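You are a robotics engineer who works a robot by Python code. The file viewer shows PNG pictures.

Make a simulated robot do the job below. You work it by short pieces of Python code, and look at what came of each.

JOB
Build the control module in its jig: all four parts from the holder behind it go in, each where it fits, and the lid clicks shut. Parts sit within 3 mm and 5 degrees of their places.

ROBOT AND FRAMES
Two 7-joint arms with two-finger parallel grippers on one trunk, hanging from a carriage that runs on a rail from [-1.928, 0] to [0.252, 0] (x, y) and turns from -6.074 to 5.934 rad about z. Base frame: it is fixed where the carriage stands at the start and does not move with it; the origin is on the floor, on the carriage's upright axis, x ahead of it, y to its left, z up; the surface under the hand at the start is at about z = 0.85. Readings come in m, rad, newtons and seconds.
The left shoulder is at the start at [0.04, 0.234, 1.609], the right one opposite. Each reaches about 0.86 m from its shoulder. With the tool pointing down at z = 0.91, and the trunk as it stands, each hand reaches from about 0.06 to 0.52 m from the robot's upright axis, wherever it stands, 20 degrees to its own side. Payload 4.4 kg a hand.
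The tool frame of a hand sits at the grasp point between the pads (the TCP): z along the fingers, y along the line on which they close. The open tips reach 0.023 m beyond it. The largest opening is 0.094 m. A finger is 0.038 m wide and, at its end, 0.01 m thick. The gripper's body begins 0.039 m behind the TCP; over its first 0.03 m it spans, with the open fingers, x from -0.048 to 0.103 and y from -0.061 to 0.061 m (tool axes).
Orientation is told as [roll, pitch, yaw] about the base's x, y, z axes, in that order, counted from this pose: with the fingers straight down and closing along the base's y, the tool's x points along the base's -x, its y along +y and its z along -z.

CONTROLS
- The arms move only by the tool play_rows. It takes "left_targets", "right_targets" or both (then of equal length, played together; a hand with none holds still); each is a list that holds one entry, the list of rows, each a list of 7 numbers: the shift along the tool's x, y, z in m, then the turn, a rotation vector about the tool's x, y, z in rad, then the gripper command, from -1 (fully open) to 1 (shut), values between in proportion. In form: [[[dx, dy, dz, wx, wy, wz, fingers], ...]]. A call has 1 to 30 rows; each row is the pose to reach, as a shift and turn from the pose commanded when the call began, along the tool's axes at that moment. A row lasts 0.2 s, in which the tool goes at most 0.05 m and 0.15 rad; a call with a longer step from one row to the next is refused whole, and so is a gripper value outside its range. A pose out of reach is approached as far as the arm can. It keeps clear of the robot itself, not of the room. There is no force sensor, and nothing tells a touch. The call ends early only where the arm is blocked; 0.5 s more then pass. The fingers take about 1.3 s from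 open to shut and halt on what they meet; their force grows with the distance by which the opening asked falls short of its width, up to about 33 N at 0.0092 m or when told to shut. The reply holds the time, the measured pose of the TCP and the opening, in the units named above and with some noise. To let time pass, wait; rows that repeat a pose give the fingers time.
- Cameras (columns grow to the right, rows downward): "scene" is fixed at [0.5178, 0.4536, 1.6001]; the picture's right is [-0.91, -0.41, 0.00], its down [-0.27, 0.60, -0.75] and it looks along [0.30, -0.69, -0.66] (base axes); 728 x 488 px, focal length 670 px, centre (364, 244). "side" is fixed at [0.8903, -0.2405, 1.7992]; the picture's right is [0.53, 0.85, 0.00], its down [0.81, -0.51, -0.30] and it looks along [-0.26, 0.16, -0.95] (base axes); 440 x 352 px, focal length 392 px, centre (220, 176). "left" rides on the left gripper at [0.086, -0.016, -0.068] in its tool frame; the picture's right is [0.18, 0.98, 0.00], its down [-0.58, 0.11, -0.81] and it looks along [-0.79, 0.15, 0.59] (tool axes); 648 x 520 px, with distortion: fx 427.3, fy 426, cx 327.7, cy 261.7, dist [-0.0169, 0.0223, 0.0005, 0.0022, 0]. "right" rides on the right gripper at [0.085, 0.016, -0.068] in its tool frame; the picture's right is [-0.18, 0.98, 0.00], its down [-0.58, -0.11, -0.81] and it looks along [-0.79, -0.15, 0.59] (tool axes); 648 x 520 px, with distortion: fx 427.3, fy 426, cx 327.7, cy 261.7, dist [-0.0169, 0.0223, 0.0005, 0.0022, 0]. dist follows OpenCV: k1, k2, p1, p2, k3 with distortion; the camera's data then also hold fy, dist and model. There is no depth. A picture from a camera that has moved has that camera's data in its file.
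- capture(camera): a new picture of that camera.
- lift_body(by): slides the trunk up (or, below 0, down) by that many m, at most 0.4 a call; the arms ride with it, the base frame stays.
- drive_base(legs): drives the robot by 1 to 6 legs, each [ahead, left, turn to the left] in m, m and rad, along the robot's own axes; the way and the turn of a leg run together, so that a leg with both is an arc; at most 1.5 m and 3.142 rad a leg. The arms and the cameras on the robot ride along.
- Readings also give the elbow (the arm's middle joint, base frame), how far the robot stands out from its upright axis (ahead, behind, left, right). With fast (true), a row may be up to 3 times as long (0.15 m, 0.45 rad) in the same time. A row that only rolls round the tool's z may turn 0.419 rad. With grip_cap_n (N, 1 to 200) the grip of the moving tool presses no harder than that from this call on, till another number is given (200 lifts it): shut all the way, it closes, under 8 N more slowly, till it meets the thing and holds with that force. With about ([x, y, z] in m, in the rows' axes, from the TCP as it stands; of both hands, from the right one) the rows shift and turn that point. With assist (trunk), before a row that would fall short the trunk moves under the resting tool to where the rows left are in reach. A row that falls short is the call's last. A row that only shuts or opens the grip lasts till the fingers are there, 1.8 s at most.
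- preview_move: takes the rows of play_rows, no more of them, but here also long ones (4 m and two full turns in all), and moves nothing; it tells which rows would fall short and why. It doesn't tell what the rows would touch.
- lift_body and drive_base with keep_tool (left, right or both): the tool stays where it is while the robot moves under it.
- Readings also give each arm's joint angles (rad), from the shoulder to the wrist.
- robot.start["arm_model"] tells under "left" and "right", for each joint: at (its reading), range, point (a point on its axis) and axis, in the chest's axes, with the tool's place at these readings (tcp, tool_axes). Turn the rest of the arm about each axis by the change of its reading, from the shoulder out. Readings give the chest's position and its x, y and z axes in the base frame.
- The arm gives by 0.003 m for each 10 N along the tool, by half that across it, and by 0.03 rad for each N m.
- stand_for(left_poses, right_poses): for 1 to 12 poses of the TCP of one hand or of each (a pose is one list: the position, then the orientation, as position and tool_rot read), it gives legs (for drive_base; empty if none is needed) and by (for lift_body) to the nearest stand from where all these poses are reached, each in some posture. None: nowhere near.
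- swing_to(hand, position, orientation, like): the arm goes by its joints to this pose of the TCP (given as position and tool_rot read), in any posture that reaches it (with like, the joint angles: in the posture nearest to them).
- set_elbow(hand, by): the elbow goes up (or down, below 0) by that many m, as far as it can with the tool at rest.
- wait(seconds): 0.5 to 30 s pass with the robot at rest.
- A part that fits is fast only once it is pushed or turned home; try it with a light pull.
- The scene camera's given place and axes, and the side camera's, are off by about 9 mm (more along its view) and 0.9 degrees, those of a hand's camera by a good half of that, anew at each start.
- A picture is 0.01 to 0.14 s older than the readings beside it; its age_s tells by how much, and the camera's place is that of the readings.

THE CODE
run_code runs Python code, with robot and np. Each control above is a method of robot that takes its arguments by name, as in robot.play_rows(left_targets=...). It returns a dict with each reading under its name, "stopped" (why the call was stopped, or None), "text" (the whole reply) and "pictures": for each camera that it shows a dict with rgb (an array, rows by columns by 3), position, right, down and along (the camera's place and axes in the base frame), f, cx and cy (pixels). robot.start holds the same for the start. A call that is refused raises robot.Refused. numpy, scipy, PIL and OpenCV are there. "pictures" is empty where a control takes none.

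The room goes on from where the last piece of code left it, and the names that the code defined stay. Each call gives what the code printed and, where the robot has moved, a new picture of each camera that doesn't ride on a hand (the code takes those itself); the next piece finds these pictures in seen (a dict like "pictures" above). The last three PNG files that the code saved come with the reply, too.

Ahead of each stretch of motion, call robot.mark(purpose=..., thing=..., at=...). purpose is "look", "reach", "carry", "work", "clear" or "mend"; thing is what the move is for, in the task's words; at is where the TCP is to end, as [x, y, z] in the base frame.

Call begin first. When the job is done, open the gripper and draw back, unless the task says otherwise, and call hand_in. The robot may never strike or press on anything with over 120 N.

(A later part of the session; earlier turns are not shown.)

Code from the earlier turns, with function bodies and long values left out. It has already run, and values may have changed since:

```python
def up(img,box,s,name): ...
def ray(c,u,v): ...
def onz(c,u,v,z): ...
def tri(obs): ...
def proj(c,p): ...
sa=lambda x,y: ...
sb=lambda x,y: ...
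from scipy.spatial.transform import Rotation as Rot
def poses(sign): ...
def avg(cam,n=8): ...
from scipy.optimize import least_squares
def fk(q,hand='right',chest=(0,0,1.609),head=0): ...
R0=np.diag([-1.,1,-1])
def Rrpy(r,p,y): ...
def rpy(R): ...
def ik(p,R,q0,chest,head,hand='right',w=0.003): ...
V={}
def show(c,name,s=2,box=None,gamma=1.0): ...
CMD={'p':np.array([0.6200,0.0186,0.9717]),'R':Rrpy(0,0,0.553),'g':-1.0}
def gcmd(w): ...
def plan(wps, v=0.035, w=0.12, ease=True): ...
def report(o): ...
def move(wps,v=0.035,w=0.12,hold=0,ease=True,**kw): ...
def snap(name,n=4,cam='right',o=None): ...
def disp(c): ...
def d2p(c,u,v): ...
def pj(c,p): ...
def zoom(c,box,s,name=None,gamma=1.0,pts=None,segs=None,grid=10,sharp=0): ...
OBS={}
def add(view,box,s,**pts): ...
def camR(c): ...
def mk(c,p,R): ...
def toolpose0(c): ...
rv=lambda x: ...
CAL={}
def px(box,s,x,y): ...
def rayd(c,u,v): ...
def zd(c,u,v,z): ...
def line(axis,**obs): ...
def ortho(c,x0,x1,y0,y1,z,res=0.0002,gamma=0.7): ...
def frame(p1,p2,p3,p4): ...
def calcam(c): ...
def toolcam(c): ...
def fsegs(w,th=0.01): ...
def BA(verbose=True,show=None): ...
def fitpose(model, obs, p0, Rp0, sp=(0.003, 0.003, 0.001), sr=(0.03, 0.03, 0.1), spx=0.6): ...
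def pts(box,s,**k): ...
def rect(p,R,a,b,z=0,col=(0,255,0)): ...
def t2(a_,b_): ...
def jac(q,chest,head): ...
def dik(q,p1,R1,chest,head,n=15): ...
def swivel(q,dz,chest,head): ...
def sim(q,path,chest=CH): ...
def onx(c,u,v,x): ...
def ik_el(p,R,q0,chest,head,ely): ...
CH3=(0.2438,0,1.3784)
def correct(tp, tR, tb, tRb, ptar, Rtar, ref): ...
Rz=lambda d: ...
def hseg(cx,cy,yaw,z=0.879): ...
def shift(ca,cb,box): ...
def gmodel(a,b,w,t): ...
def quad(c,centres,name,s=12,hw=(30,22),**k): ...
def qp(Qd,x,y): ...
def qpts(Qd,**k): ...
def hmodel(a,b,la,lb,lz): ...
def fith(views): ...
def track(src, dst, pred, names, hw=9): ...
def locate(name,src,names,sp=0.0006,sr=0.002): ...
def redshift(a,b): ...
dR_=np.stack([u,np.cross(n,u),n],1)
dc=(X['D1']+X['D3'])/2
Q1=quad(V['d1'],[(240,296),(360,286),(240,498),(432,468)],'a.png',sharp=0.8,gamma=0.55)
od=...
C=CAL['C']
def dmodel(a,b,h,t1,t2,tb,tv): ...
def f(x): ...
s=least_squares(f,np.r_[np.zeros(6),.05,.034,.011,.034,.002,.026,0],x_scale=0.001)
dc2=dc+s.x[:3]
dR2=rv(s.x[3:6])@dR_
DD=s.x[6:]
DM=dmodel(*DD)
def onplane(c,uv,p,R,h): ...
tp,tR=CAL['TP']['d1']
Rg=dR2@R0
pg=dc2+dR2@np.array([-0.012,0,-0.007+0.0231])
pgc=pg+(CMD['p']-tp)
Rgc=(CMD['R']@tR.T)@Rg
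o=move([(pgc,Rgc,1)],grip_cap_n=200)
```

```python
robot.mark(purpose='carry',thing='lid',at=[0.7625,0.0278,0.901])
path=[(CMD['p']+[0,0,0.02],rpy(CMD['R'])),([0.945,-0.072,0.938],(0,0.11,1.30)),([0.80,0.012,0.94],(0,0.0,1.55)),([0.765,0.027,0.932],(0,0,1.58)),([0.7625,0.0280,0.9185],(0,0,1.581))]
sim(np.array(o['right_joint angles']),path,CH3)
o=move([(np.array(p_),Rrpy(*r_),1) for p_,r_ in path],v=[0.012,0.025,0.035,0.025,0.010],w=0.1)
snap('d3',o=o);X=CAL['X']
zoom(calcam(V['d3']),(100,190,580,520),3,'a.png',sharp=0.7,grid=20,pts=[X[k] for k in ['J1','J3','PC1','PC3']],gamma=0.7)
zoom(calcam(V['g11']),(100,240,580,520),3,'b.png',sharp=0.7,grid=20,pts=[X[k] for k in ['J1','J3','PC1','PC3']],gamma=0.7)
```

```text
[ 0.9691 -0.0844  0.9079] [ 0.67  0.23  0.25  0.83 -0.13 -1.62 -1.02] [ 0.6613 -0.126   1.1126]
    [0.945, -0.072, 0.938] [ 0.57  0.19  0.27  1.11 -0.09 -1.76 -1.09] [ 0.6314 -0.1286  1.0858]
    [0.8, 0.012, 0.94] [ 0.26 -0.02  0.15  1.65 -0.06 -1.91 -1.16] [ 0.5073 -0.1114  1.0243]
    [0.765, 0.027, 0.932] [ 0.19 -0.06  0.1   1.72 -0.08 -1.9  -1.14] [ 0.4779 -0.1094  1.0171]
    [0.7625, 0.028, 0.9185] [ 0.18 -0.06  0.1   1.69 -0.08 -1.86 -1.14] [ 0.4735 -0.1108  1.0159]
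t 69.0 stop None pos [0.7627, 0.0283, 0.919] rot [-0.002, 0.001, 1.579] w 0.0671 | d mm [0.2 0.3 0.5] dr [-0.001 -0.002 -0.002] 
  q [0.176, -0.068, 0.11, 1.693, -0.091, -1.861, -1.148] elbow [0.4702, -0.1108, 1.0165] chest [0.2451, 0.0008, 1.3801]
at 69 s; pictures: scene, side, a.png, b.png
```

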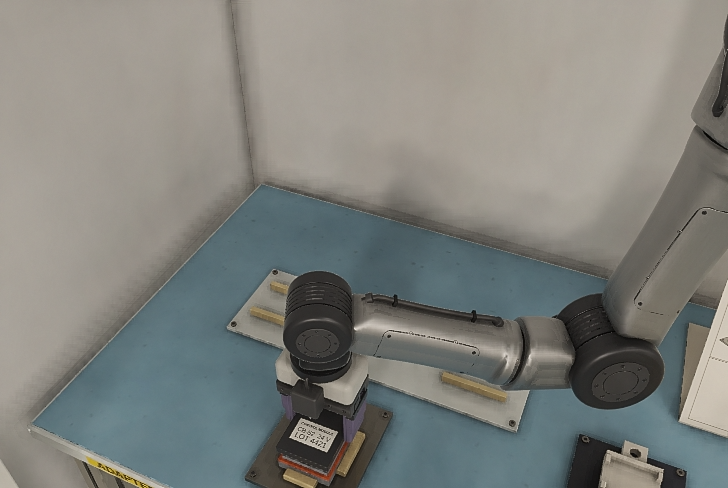

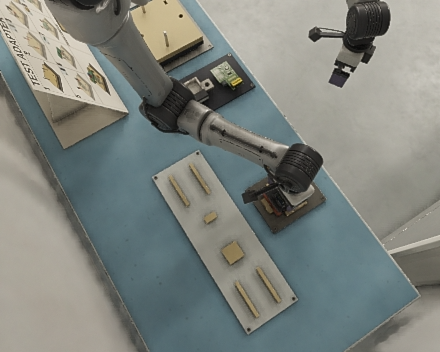

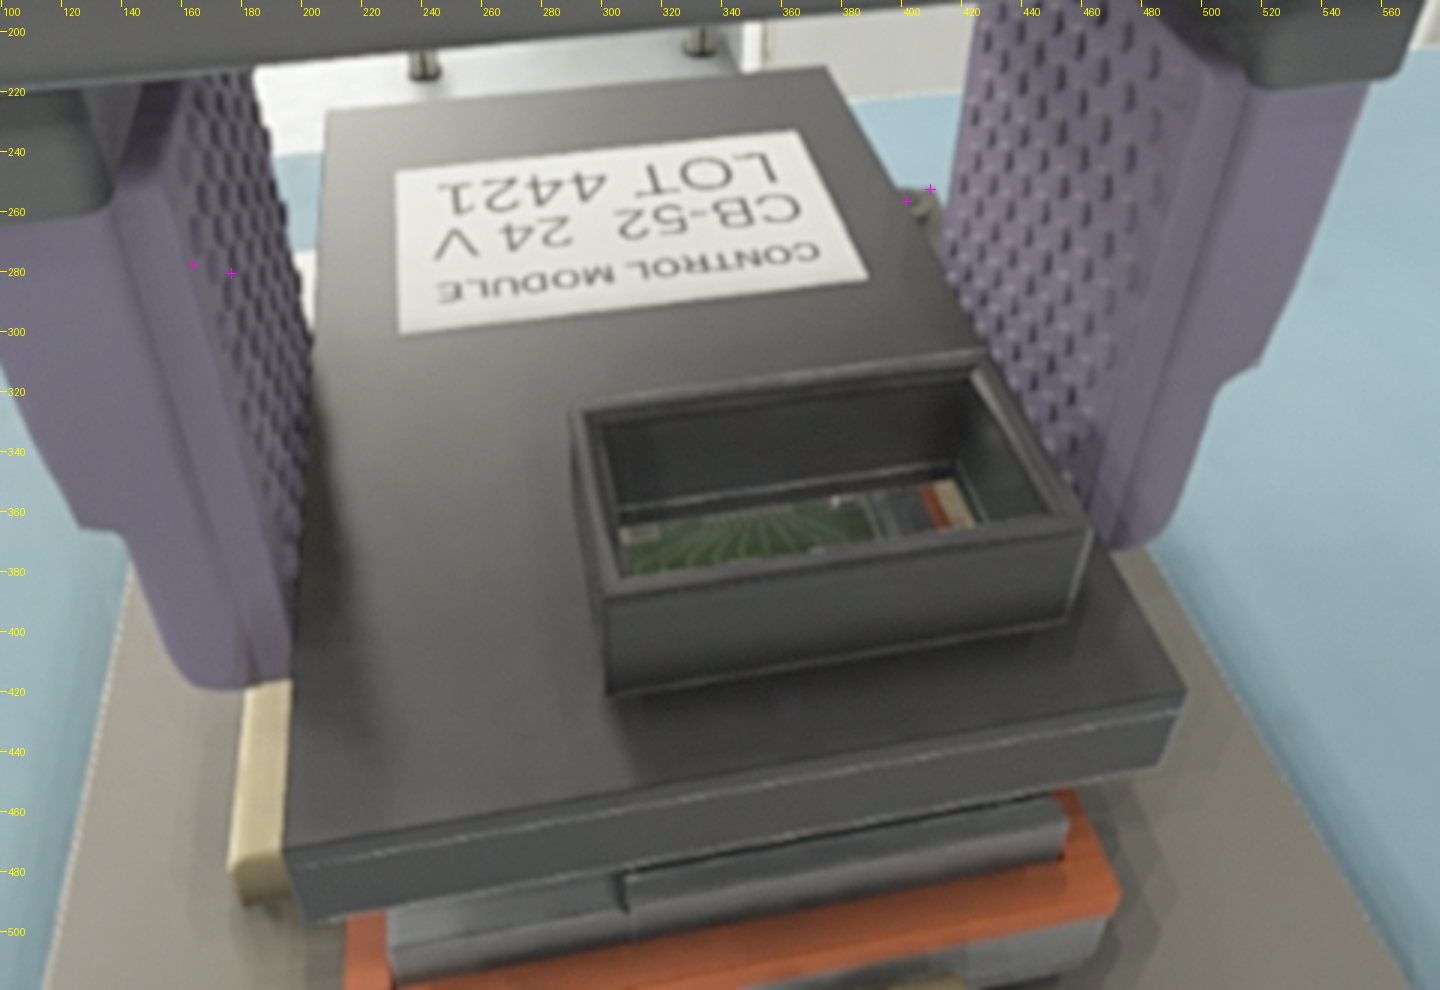

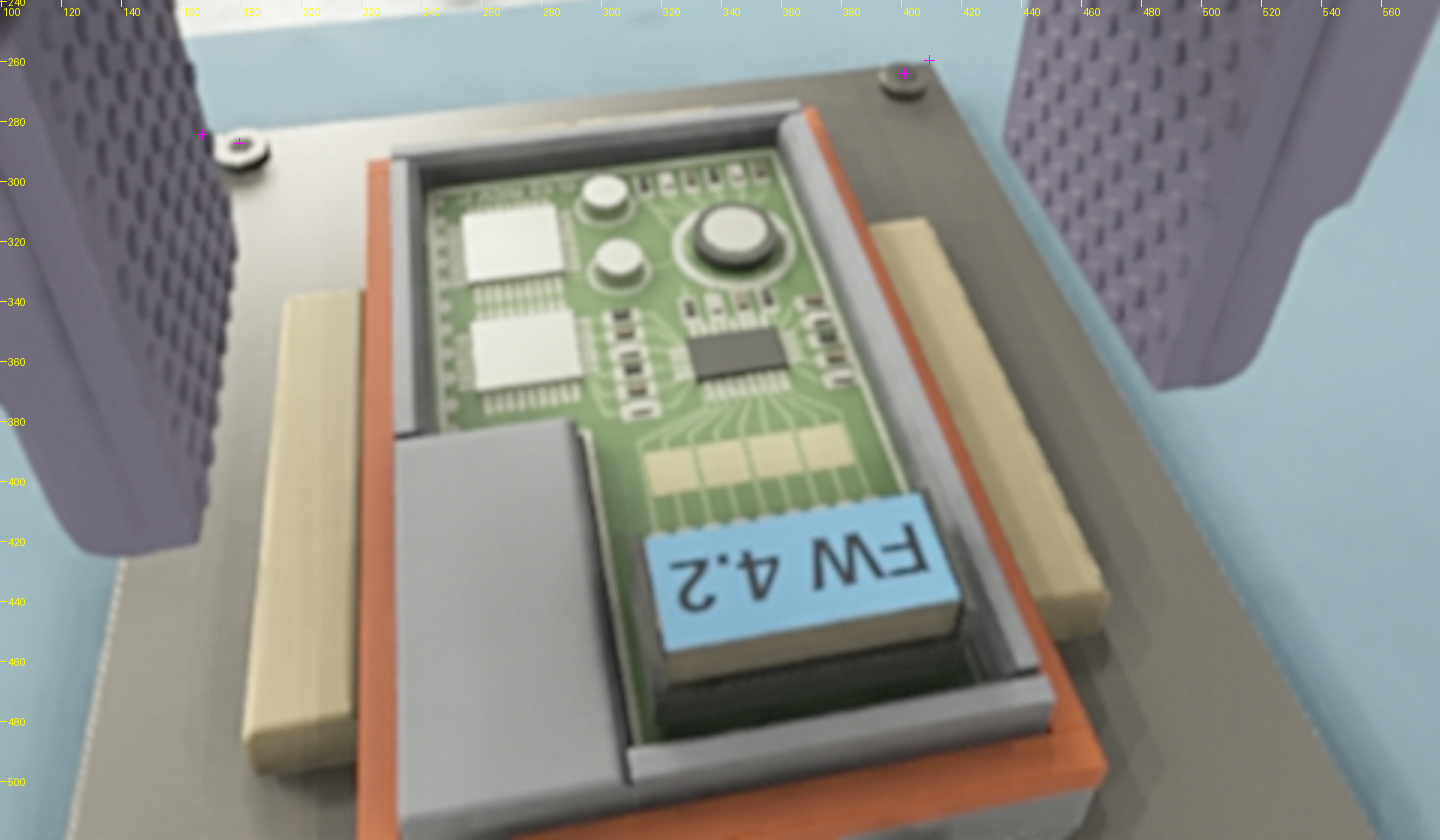

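```python
Q1=quad(V['d3'],[(222,238),(382,236),(212,492),(470,470)],'a.png',s=10,hw=(36,28),sharp=0.8,gamma=0.6)
Q2=quad(V['d3'],[(200,490),(400,360),(300,492),(470,425)],'b.png',s=10,hw=(36,28),sharp=0.8,gamma=0.6)
Q3=quad(V['g11'],[(215,492),(400,280),(300,492),(445,485)],'c.png',s=10,hw=(36,28),sharp=0.8,gamma=0.7)
```

```text
at 69 s; pictures: a.png, b.png, c.png
```

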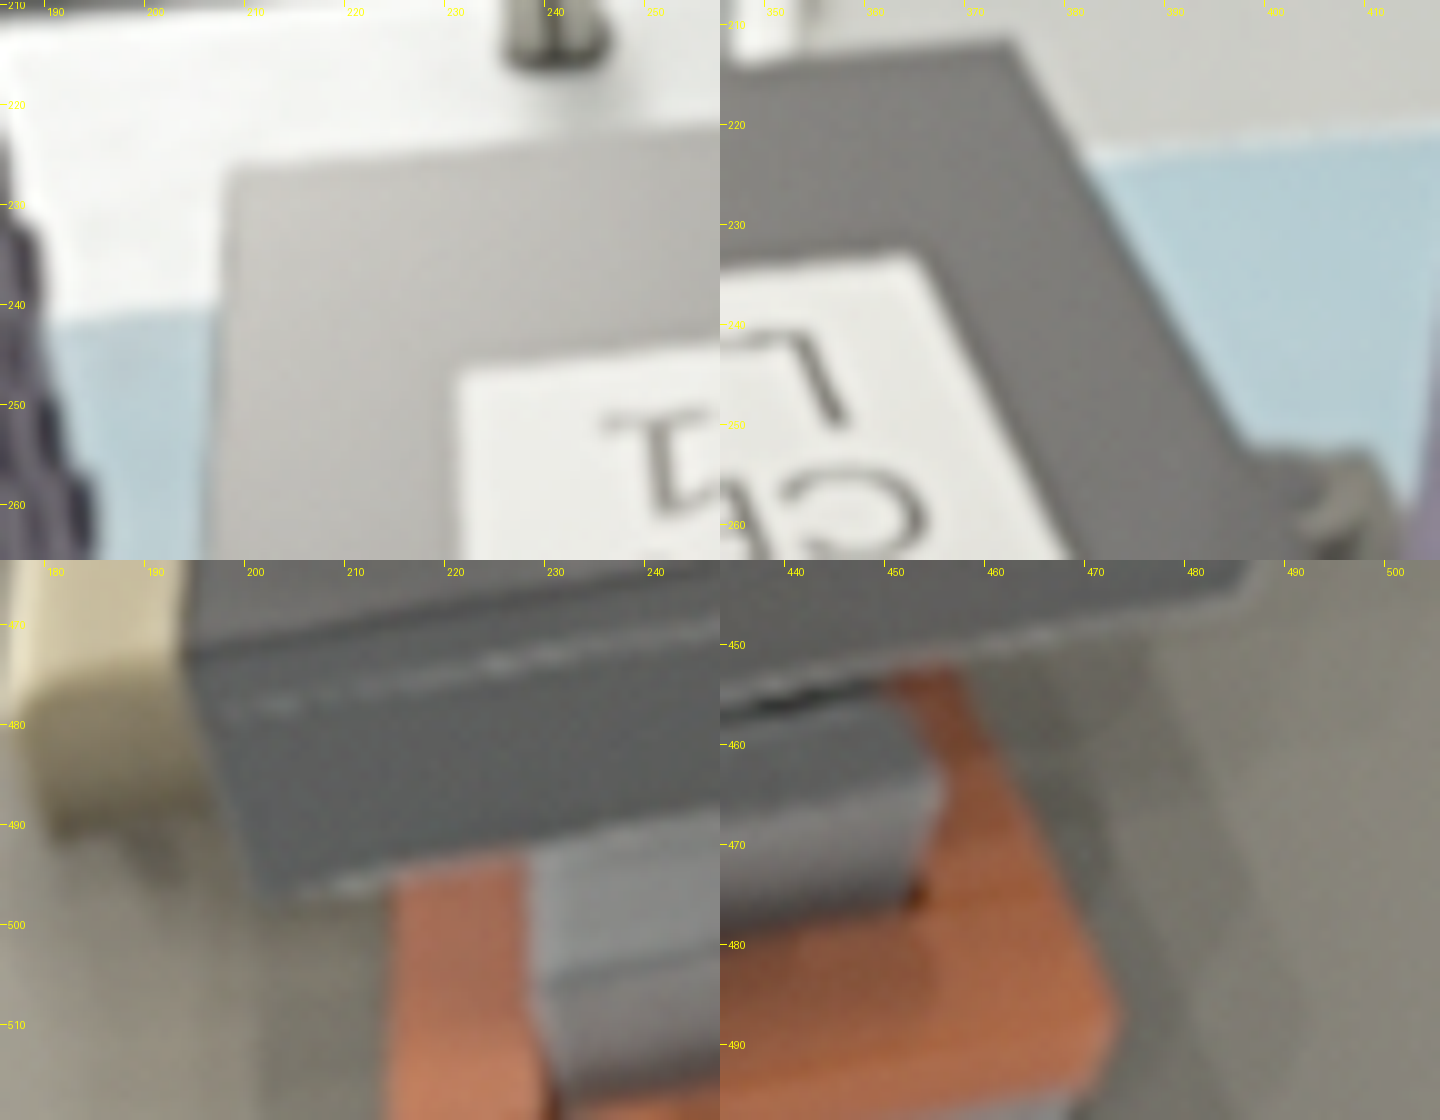

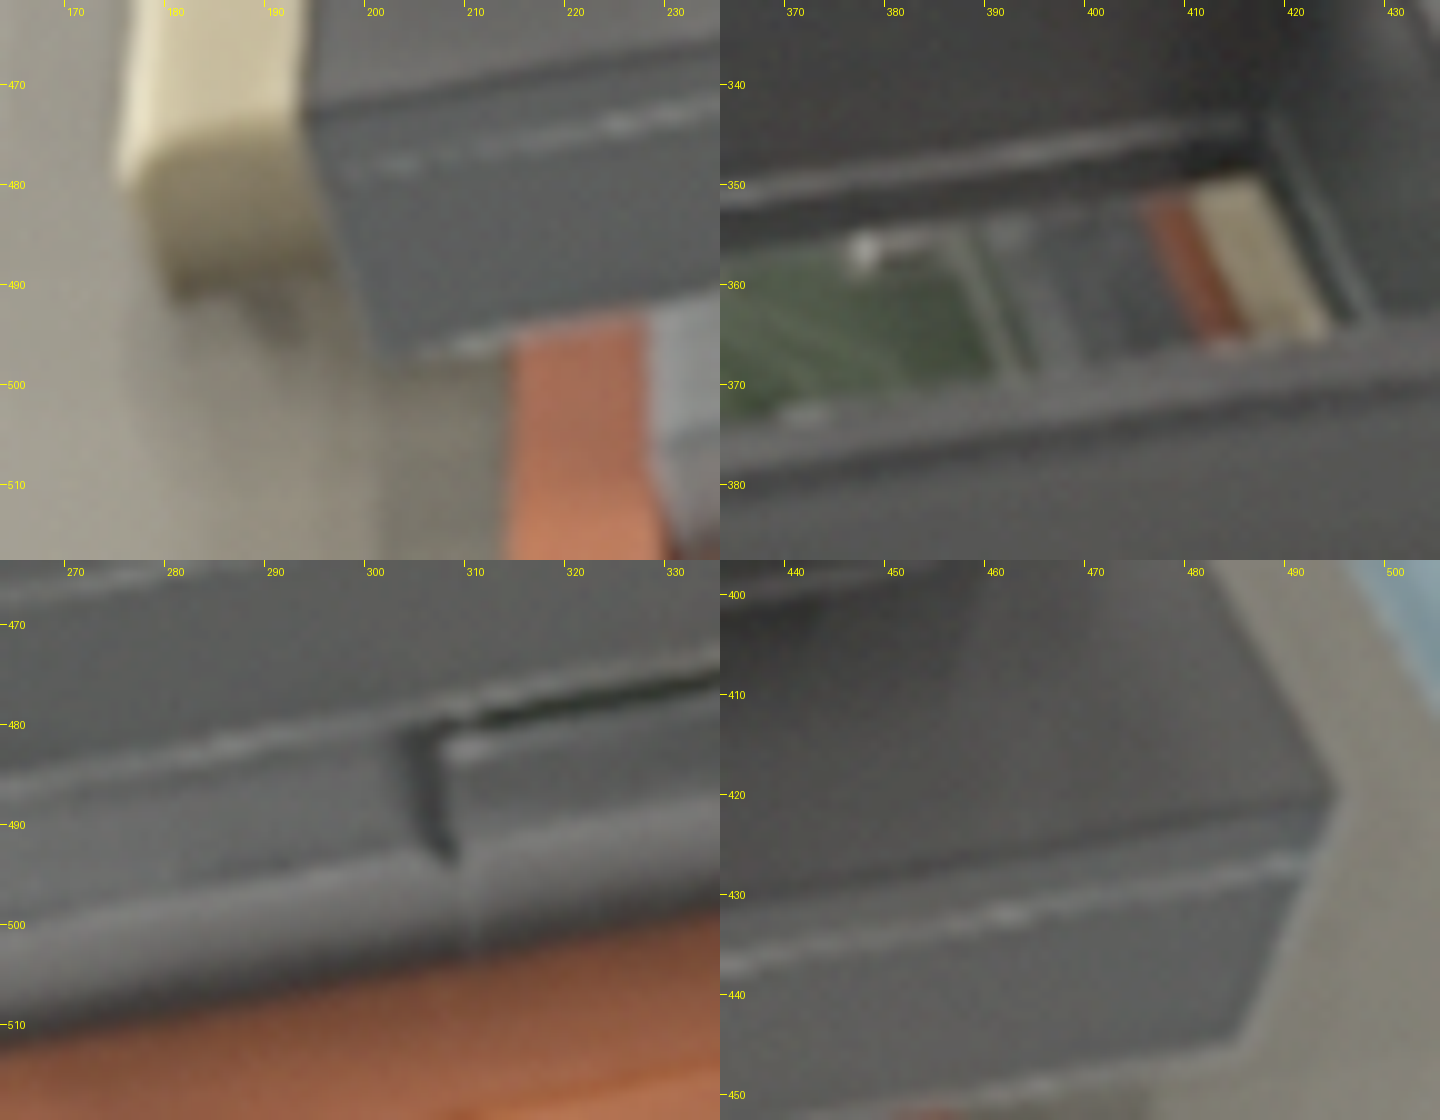

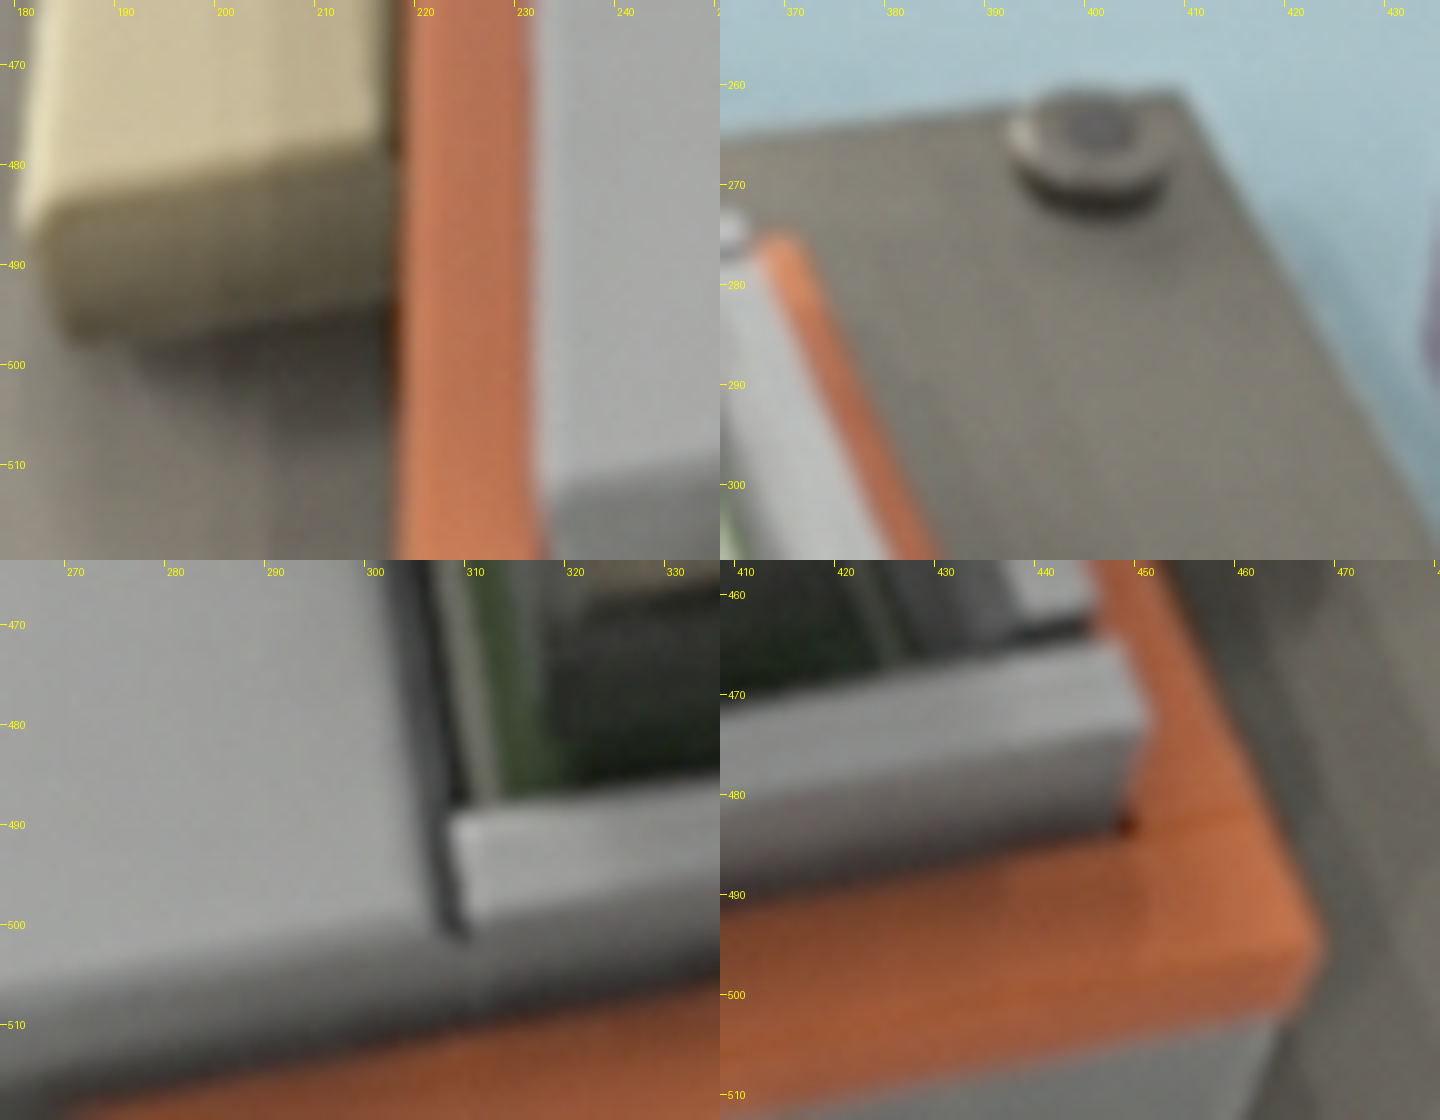

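```python
OBS['g11']=qpts(Q3,h4=(532,497),h2=(1154,715),e2=(1326,940),PC1=(1184,88),J1=(1101,128),kn=(465,940),tf=(68,348))
add('g11',(180,270),4,h3=(201,78),h1=(745,14),ca=(659,187),cb=(505,222),cc=(664,352),m1=(540,598),m2=(908,537),m3=(960,677),m4=(568,748));add('g11',(100,240),3,J3=(240,145))
OBS['d3']=qpts(Q1,h4=(527,990),h2=(947,775),e2=(1124,1010),PC1=(1368,450));OBS['d3'].update(qpts(Q2,kn=(455,865),tf=(172,305)))
OBS['g9']=pts((150,200),3,h4=(188,752),h2=(971,622),e2=(1031,697),kn=(468,716),tf=(36,736),J1=(771,47),PC1=(800,38),h3=(208,93),ca=(588,167),cb=(459,192),m1=(488,449),m2=(808,404),m3=(858,511),m4=(510,562))
BA(['d3','g11','g9'],show='hekt');X=CAL['X']
hx=fith(['g9','g11','g5','b5','b7']);HM=hmodel(*hx[4:])
od=qpts(Q1,D2=(226,167),D1=(1015,36),T2=(456,371),T1=(916,251),D3=(180,656),D3b=(260,899));od.update(qpts(Q2,D4=(1342,793),D4b=(1239,1043)));od.update(pts((100,190),3,T3=(399,335),T4=(870,278)))
td,tRd=fitpose(DM,[(toolcam(V['d3']),od)],np.array([-0.012,0,0.016]),R0,sp=(0.002,0.001,0.001),sr=(0.03,0.03,0.02))
tp,tR=CAL['TP']['d3'];print('lid',tp+tR@td,np.degrees(Rot.from_matrix(tR@tRd).as_euler('xyz')))
print('rim through window',[zd(CAL['C']['d3'],*qp(Q2,*q),0.8792) for q in [(1142,208),(1200,342)]])
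```

```text
cost 95.61543144528036 759 mount [ 0.0016 -0.0005 -0.0041 -0.0087  0.0095  0.0005 -0.0008  0.0009  0.    ] sd [0.0002 0.0002 0.0005 0.0013 0.0012 0.0011 0.0002 0.0001 0.0005]
g11 [-0.     -0.      0.0003  0.0001  0.0006 -0.0004] {'h4': [0.1, 0.1], 'h2': [0.1, 0.4], 'e2': [-0.1, 0.0], 'PC1': [0.1, -0.2], 'J1': [-0.3, 0.1], 'kn': [-0.3, 0.0], 'tf': [-0.3, -0.0], 'h3': [0.2, -0.1], 'h1': [0.3, -0.4], 'ca': [0.1, -0.5], 'cb': [0.1, 0.0], 'cc': [-0.1, -0.5], 'm1': [0.2, -0.5], 'm2': [0.1, 0.1], 'm3': [0.1, 0.4], 'm4': [0.0, -0.1], 'J3': [0.1, 0.1]}
d3 [ 0.0002  0.0002 -0.0005  0.0006  0.     -0.0002] {'h4': [0.3, -0.3], 'h2': [-0.2, 0.6], 'e2': [-0.3, -0.2], 'PC1': [0.1, -0.2], 'kn': [0.2, -0.0], 'tf': [-0.0, 0.2]}
g9 [-0.     -0.     -0.      0.0006 -0.0001 -0.0008] {'h4': [0.2, 0.0], 'h2': [0.1, 0.0], 'e2': [0.4, 0.2], 'kn': [0.0, 0.0], 'tf': [0.3, -0.1], 'J1': [0.2, -0.1], 'PC1': [-0.3, 0.4], 'h3': [-0.3, -1.4], 'ca': [-0.1, 0.2], 'cb': [-0.0, 0.7], 'm1': [-0.4, -0.2], 'm2': [-0.5, 0.1], 'm3': [-0.6, -0.4], 'm4': [0.1, 0.4]}
F [[-1.2, 0.4], [-0.3, 0.4], [0.4, 0.3], [0.2, -0.1], [0.6, 0.1], [-0.0, -0.5], [0.9, -1.3]]
e2 [ 0.7964 -0.0107  0.8756] [0.7 0.7 1.5]
h1 [0.792  0.0855 0.8795] [0.2 0.3 0.6]
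h2 [ 0.7929 -0.0058  0.8792] [0.2 0.2 0.6]
h3 [0.7323 0.0844 0.8795] [0.2 0.4 0.6]
h4 [ 0.7329 -0.0061  0.879 ] [0.3 0.7 1.5]
k1 [0.7516 0.0319 0.8814] [0.4 1.5 2.1]
k3 [0.7328 0.0282 0.886 ] [0.3 2.  2.7]
kn [ 0.7531 -0.0063  0.8783] [0.2 0.7 1.5]
tf [0.7165 0.0092 0.8602] [0.5 1.1 2. ]
housing [0.7625 0.0396 0.8793] yaw 0.551146455323761 dims [0.0299 0.0456 0.034  0.0495 0.0087] [ 0.4  0.1 -0.1 -0.2 -0.5 -1.6  0.3  0.3 -0.1  0.2  0.  -0.5  0.2  0.1 -0.1  0.2  0.7  0.6 -0.6  0.3 -0.5 -0.8 -0.5 -0.1 -0.  -0.1 -0.8 -0.3 -0.1  0.1 -0.
  0.3  0.3  0.5  0.3  0.8 -0.4 -0.7 -0.6 -0.1  0.9  0.6]
pose [-0.0122  0.0001  0.0156] [-179.85    0.16  179.93] sd [0.1  0.06 0.13] [0.2  0.13 0.09] res [-0.4  0.7  0.2  0.  -0.6 -0.7  0.4 -0.4  0.  -0.1  0.2 -0.4 -0.2  0.  -0.1 -0.1 -0.8  0.7  1.2  0.6]
lid [0.7623 0.0404 0.9027] [ 0.102  -0.1026 90.5956]
rim through window [array([0.7925, 0.034 , 0.8792]), array([0.7924, 0.0281, 0.8792])]
at 69 s; pictures: none, as the robot has not moved
```

```python
pcm,Rcm=correct(tp,tR,td,tRd,np.array([0.7625,0.0396,0.8913]),Rz(90.55),[0,0,0]);print(pcm,rpy(Rcm))
o=move([(pcm+[0,0,0.007],Rcm,1),(pcm,Rcm,1)],v=[0.004,0.003],w=0.02)
snap('d4',o=o);X=CAL['X']
zoom(calcam(V['d4']),(100,190,580,520),3,'a.png',sharp=0.7,grid=20,pts=[X[k] for k in ['J1','PC1','e2','tf','h2','h4']],gamma=0.7)
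Q1=quad(V['d4'],[(195,465),(400,240),(215,492),(470,445)],'b.png',s=10,hw=(36,28),sharp=0.8,gamma=0.6)
print(shift(V['d3'],V['d4'],(240,245,380,295)),shift(V['d3'],V['d4'],(296,380,340,425)))
```

```text
[0.7627 0.0272 0.9072] [-0.0018  0.0018  1.5802]
t 70.4 stop None pos [0.7636, 0.0271, 0.9065] rot [-0.002, 0.001, 1.579] w 0.0671 | d mm [ 0.9 -0.1 -0.7] dr [ 0.0008 -0.0002 -0.0012] 
  q [0.171, -0.065, 0.11, 1.665, -0.086, -1.826, -1.147] elbow [0.4722, -0.1125, 1.0166] chest [0.2452, 0.0007, 1.3801]
(np.float64(0.01), np.float64(0.03), 1.0) (np.float64(0.1), np.float64(0.23), 0.99)
at 70 s; pictures: scene, side, a.png, b.png
```

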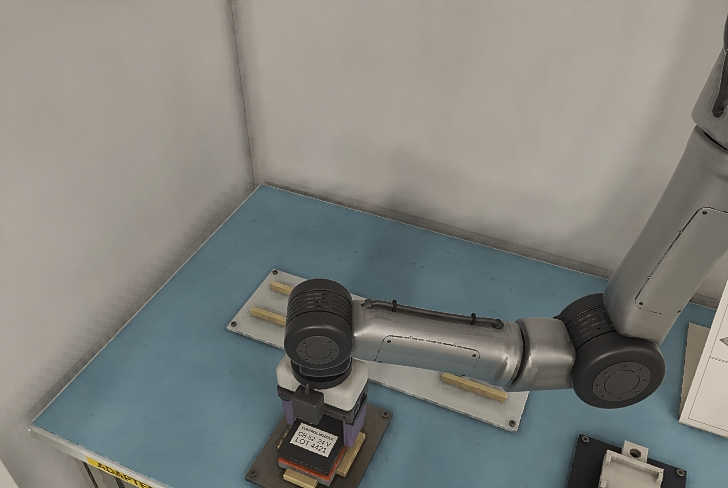

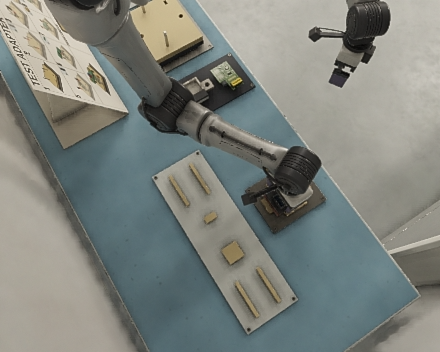

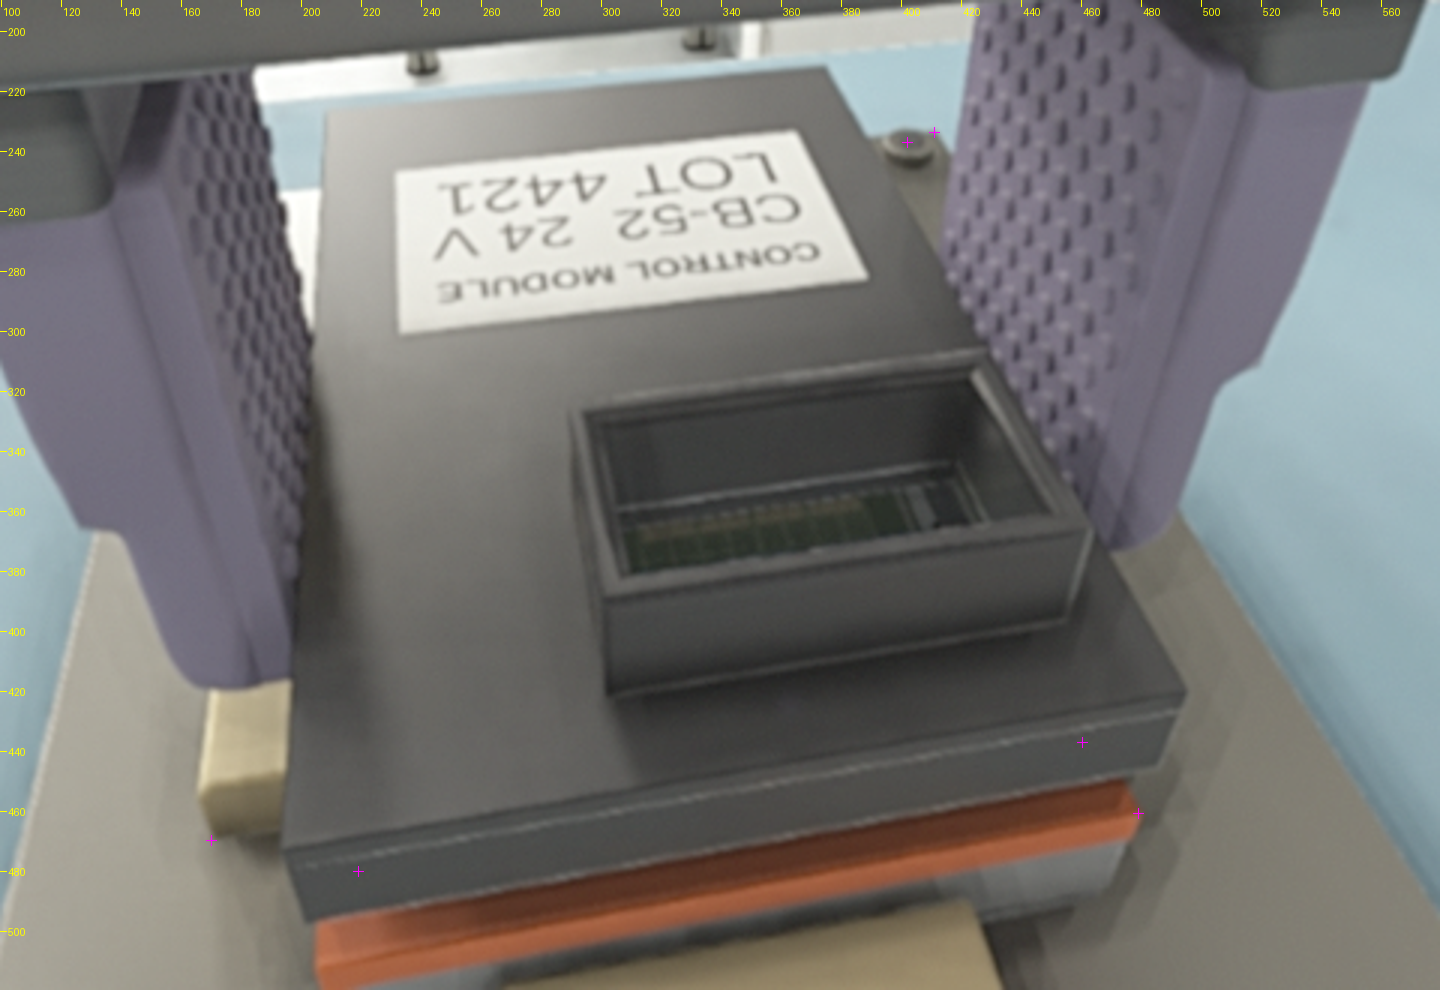

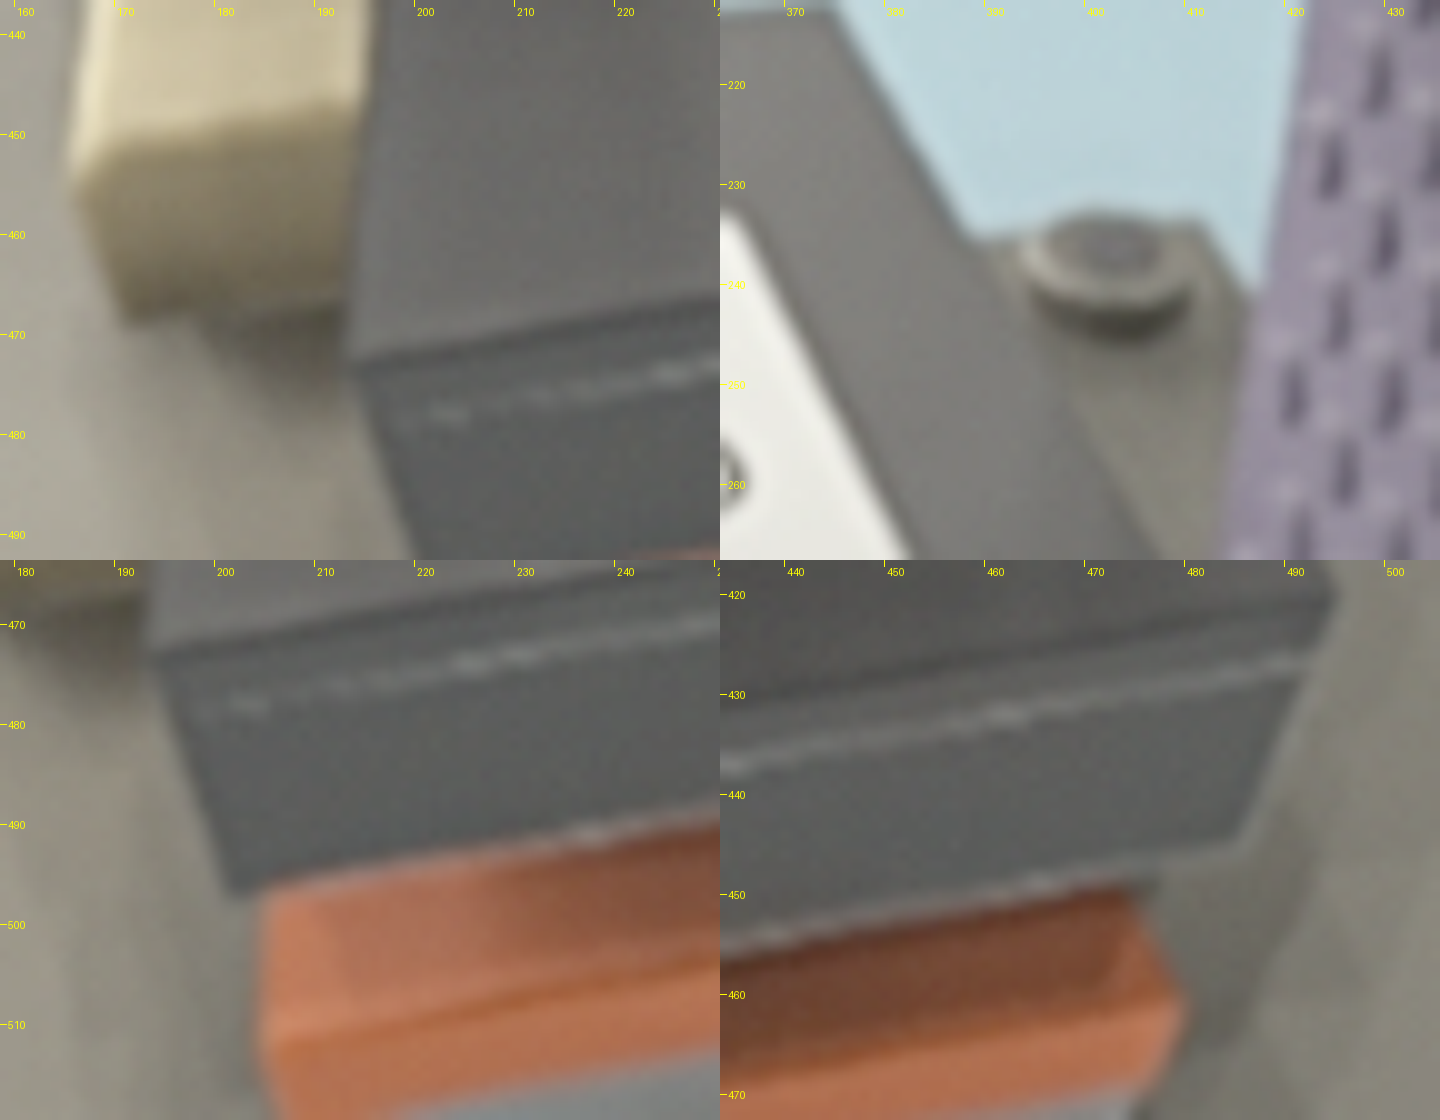

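```python
OBS['d4']=qpts(Q1,tf=(124,328),J1=(1114,247),PC1=(1200,217),e4=(255,1050),e2=(1187,1000));add('g9',(150,200),3,e4=(139,858))
BA(['d4'],show='e');X=CAL['X']
tp,tR=CAL['TP']['d4'];print('lid',tp+tR@td,np.degrees(Rot.from_matrix(tR@tRd).as_euler('xyz')),'tool',tp,CMD['p'])
hx=fith(['g9','g11','g5','b5','b7'])
```

```text
cost 96.42129599992487 777 mount [ 0.0016 -0.0005 -0.0041 -0.0087  0.0095  0.0005 -0.0008  0.0009  0.    ] sd [0.0002 0.0002 0.0005 0.0013 0.0012 0.0011 0.0002 0.0001 0.0005]
d4 [-0.0002  0.0001 -0.0003 -0.0007  0.0005  0.0003] {'tf': [-0.2, -0.0], 'J1': [-0.1, 0.1], 'PC1': [0.2, -0.1], 'e4': [0.1, -0.0], 'e2': [0.0, -0.1]}
F [[-1.1, 0.4], [-0.3, 0.4], [0.4, 0.3], [0.2, -0.1], [0.6, 0.1], [0.0, -0.5], [0.9, -1.3]]
e2 [ 0.7964 -0.0106  0.8756] [0.7 0.7 1.5]
e4 [ 0.7287 -0.0101  0.8731] [0.8 1.9 3.8]
lid [0.7628 0.0398 0.8907] [ 0.0718 -0.0339 90.6118] tool [0.763  0.0276 0.9064] [0.7627 0.0272 0.9072]
housing [0.7625 0.0396 0.8793] yaw 0.5469647679817654 dims [0.0299 0.0456 0.034  0.0495 0.0087] [ 0.5  0.1 -0.1 -0.3 -0.5 -1.6  0.3  0.3 -0.1  0.2 -0.  -0.5  0.2  0.1 -0.1  0.2  0.7  0.7 -0.6  0.3 -0.5 -0.8 -0.5 -0.  -0.  -0.1 -0.7 -0.3 -0.1  0.1 -0.1
  0.3  0.3  0.5  0.3  0.8 -0.4 -0.6 -0.6 -0.1  0.9  0.6]
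at 70 s; pictures: none, as the robot has not moved
```

```python
o=move([(CMD['p']+[-0.0003,-0.0001,-0.0062],CMD['R'],1)],v=0.0016,ease=False)
snap('d5',o=o);X=CAL['X']
zoom(calcam(V['d5']),(100,190,580,520),3,'a.png',sharp=0.7,grid=20,pts=[X[k] for k in ['J1','PC1','e2','tf','e4']],gamma=0.7)
print(shift(V['d3'],V['d5'],(240,245,380,295)),shift(V['d3'],V['d5'],(296,380,340,425)))
tp,tR=locate('d5','d4',['tf','J1','PC1']);print('lid',tp+tR@td,np.degrees(Rot.from_matrix(tR@tRd).as_euler('xyz')),'tool',tp,CMD['p'])
Q1=quad(V['d5'],[(180,445),(400,235),(215,492),(470,445)],'b.png',s=10,hw=(36,28),sharp=0.8,gamma=0.6)
```

```text
t 71.5 stop None pos [0.762, 0.0275, 0.9017] rot [-0.004, -0.001, 1.579] w 0.0671 | d mm [-0.4  0.4  0.7] dr [ 0.0028 -0.0022 -0.0012] 
  q [0.169, -0.063, 0.112, 1.651, -0.084, -1.808, -1.145] elbow [0.4703, -0.1132, 1.0135] chest [0.2452, 0.0007, 1.3802]
(np.float64(0.0), np.float64(0.02), 1.0) (np.float64(0.12), np.float64(0.24), 0.99)
located with ['tf', 'J1', 'PC1'] [-0.0001  0.0003 -0.0003 -0.0006  0.0007 -0.0005] [-0.  -0.1  0.   0.1 -0.   0.1]
lid [0.763  0.04   0.8856] [ 0.0378 -0.1695 90.5857] tool [0.7631 0.0277 0.9012] [0.7624 0.0271 0.901 ]
at 72 s; pictures: scene, side, a.png, b.png
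```

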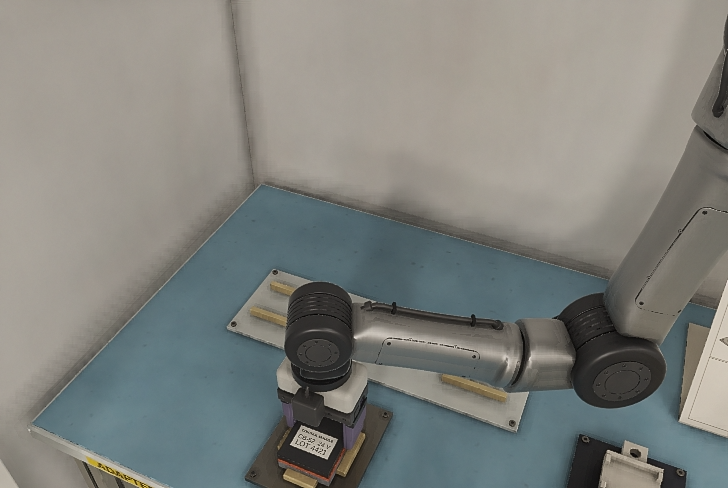

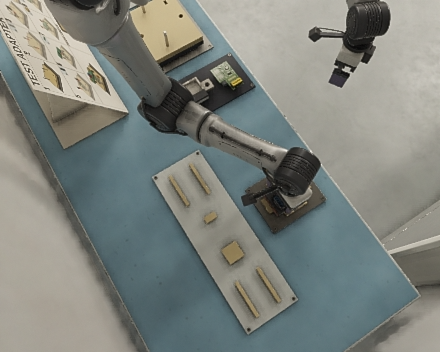

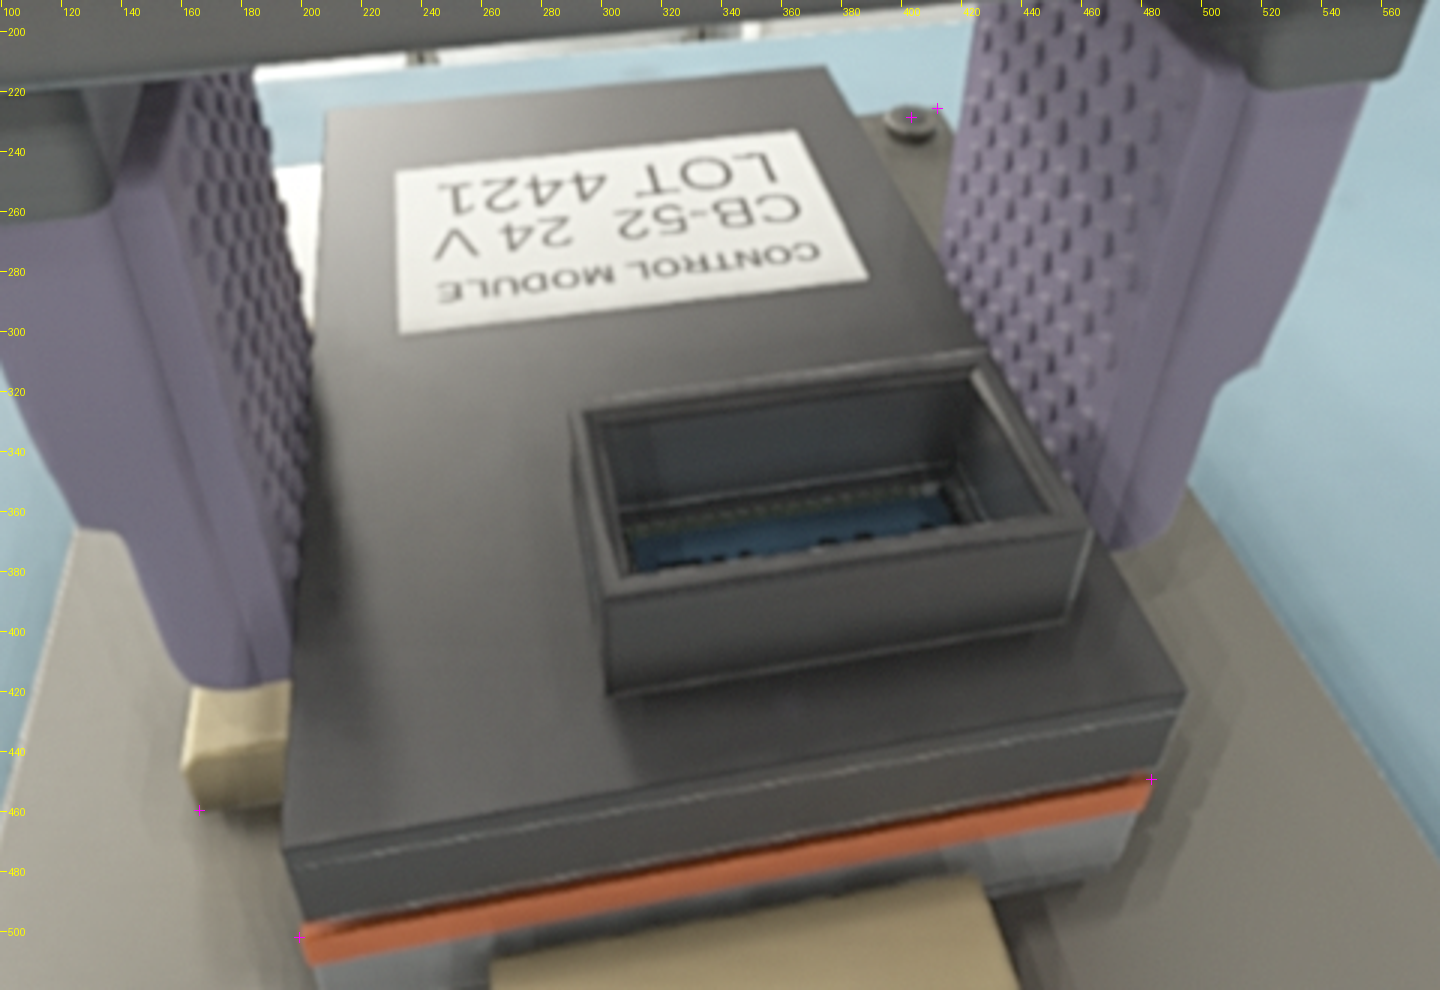

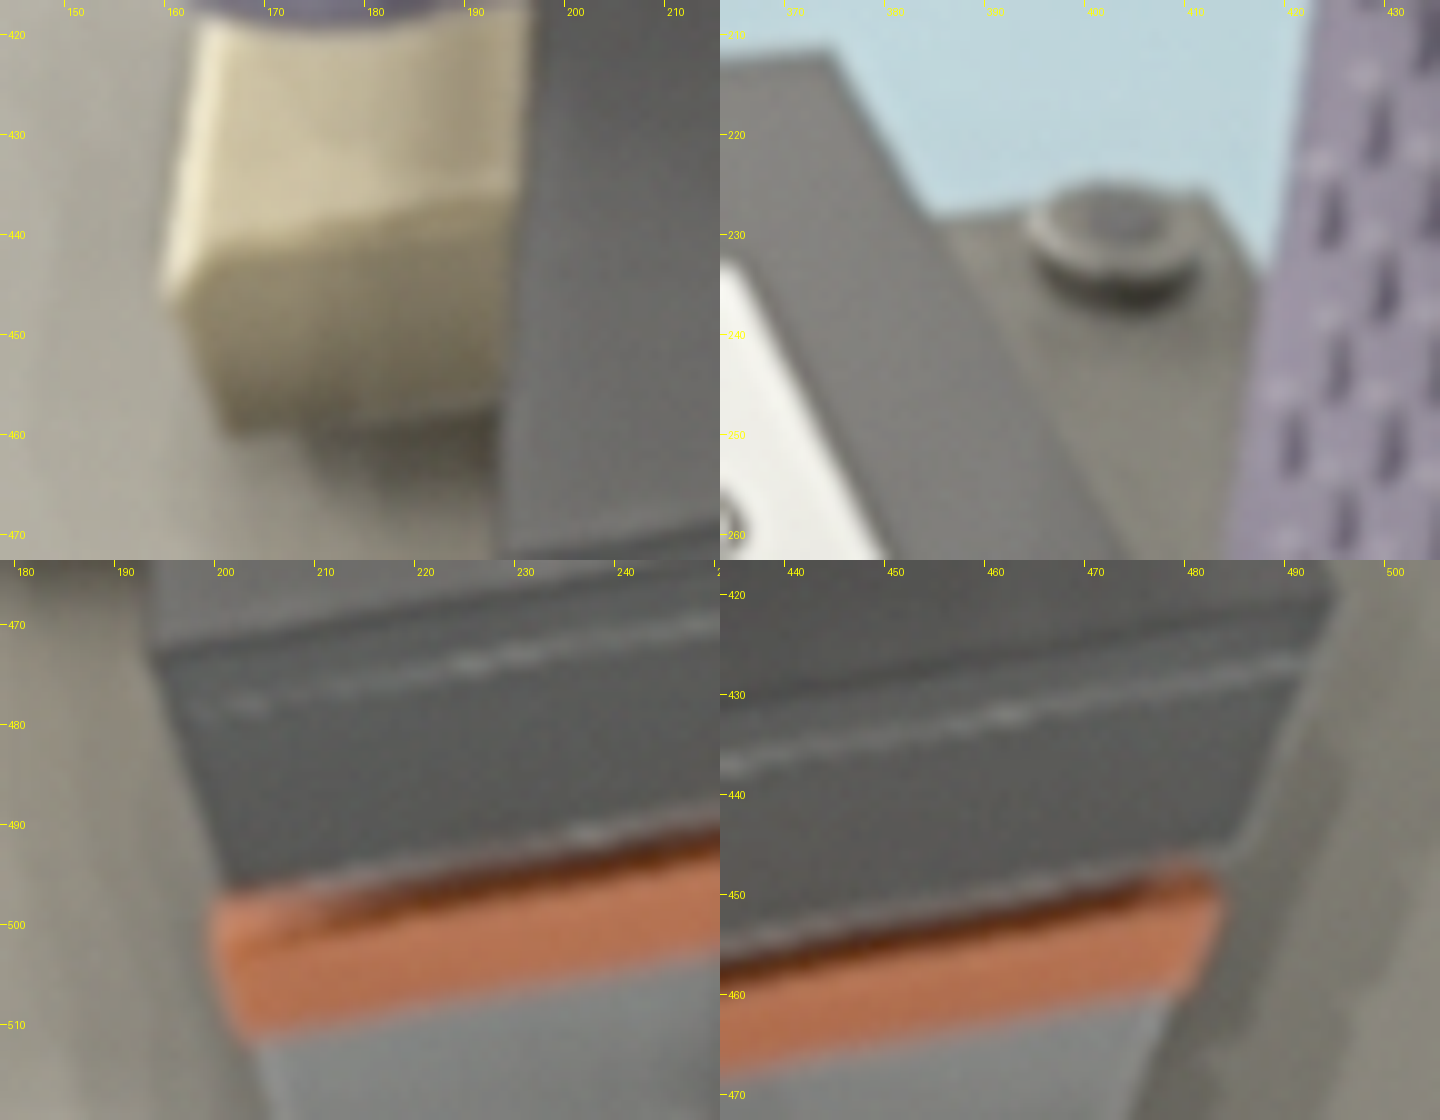

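```python
robot.mark(purpose='work',thing='lid',at=[0.7625,0.0274,0.900])
P0=CMD['p'].copy()
o=move([(P0+[-0.0003,-0.0001,-0.0055],CMD['R'],1)],v=0.002,ease=False)
snap('d6',o=o)
print(shift(V['d3'],V['d6'],(240,245,380,295)),shift(V['d3'],V['d6'],(296,380,340,425)))
tp,tR=locate('d6','d5',['tf','J1','PC1']);print('lid',tp+tR@td,np.degrees(Rot.from_matrix(tR@tRd).as_euler('xyz')),'tool',tp,CMD['p'])
Q1=quad(V['d6'],[(180,445),(400,235),(215,492),(470,445)],'b.png',s=10,hw=(36,28),sharp=0.8,gamma=0.6)
```

```text
t 72.3 stop None pos [0.7621, 0.0275, 0.9012] rot [-0.004, -0.005, 1.582] w 0.0671 | d mm [0.  0.5 5.7] dr [ 0.0068 -0.0021  0.0018] 
  q [0.168, -0.065, 0.112, 1.651, -0.08, -1.805, -1.145] elbow [0.4709, -0.1113, 1.0186] chest [0.2455, 0.0006, 1.3803]
(np.float64(-0.01), np.float64(0.03), 1.0) (np.float64(0.1), np.float64(0.24), 0.99)
located with ['tf', 'J1', 'PC1'] [ 0.0008  0.0003 -0.0005 -0.0014  0.001  -0.0023] [-0.  -0.2  0.1  0.2  0.1  0.2]
lid [0.763  0.04   0.8853] [ 0.0105 -0.3702 90.589 ] tool [0.7631 0.0278 0.9008] [0.7621 0.027  0.8955]
at 72 s; pictures: scene, side, b.png
```

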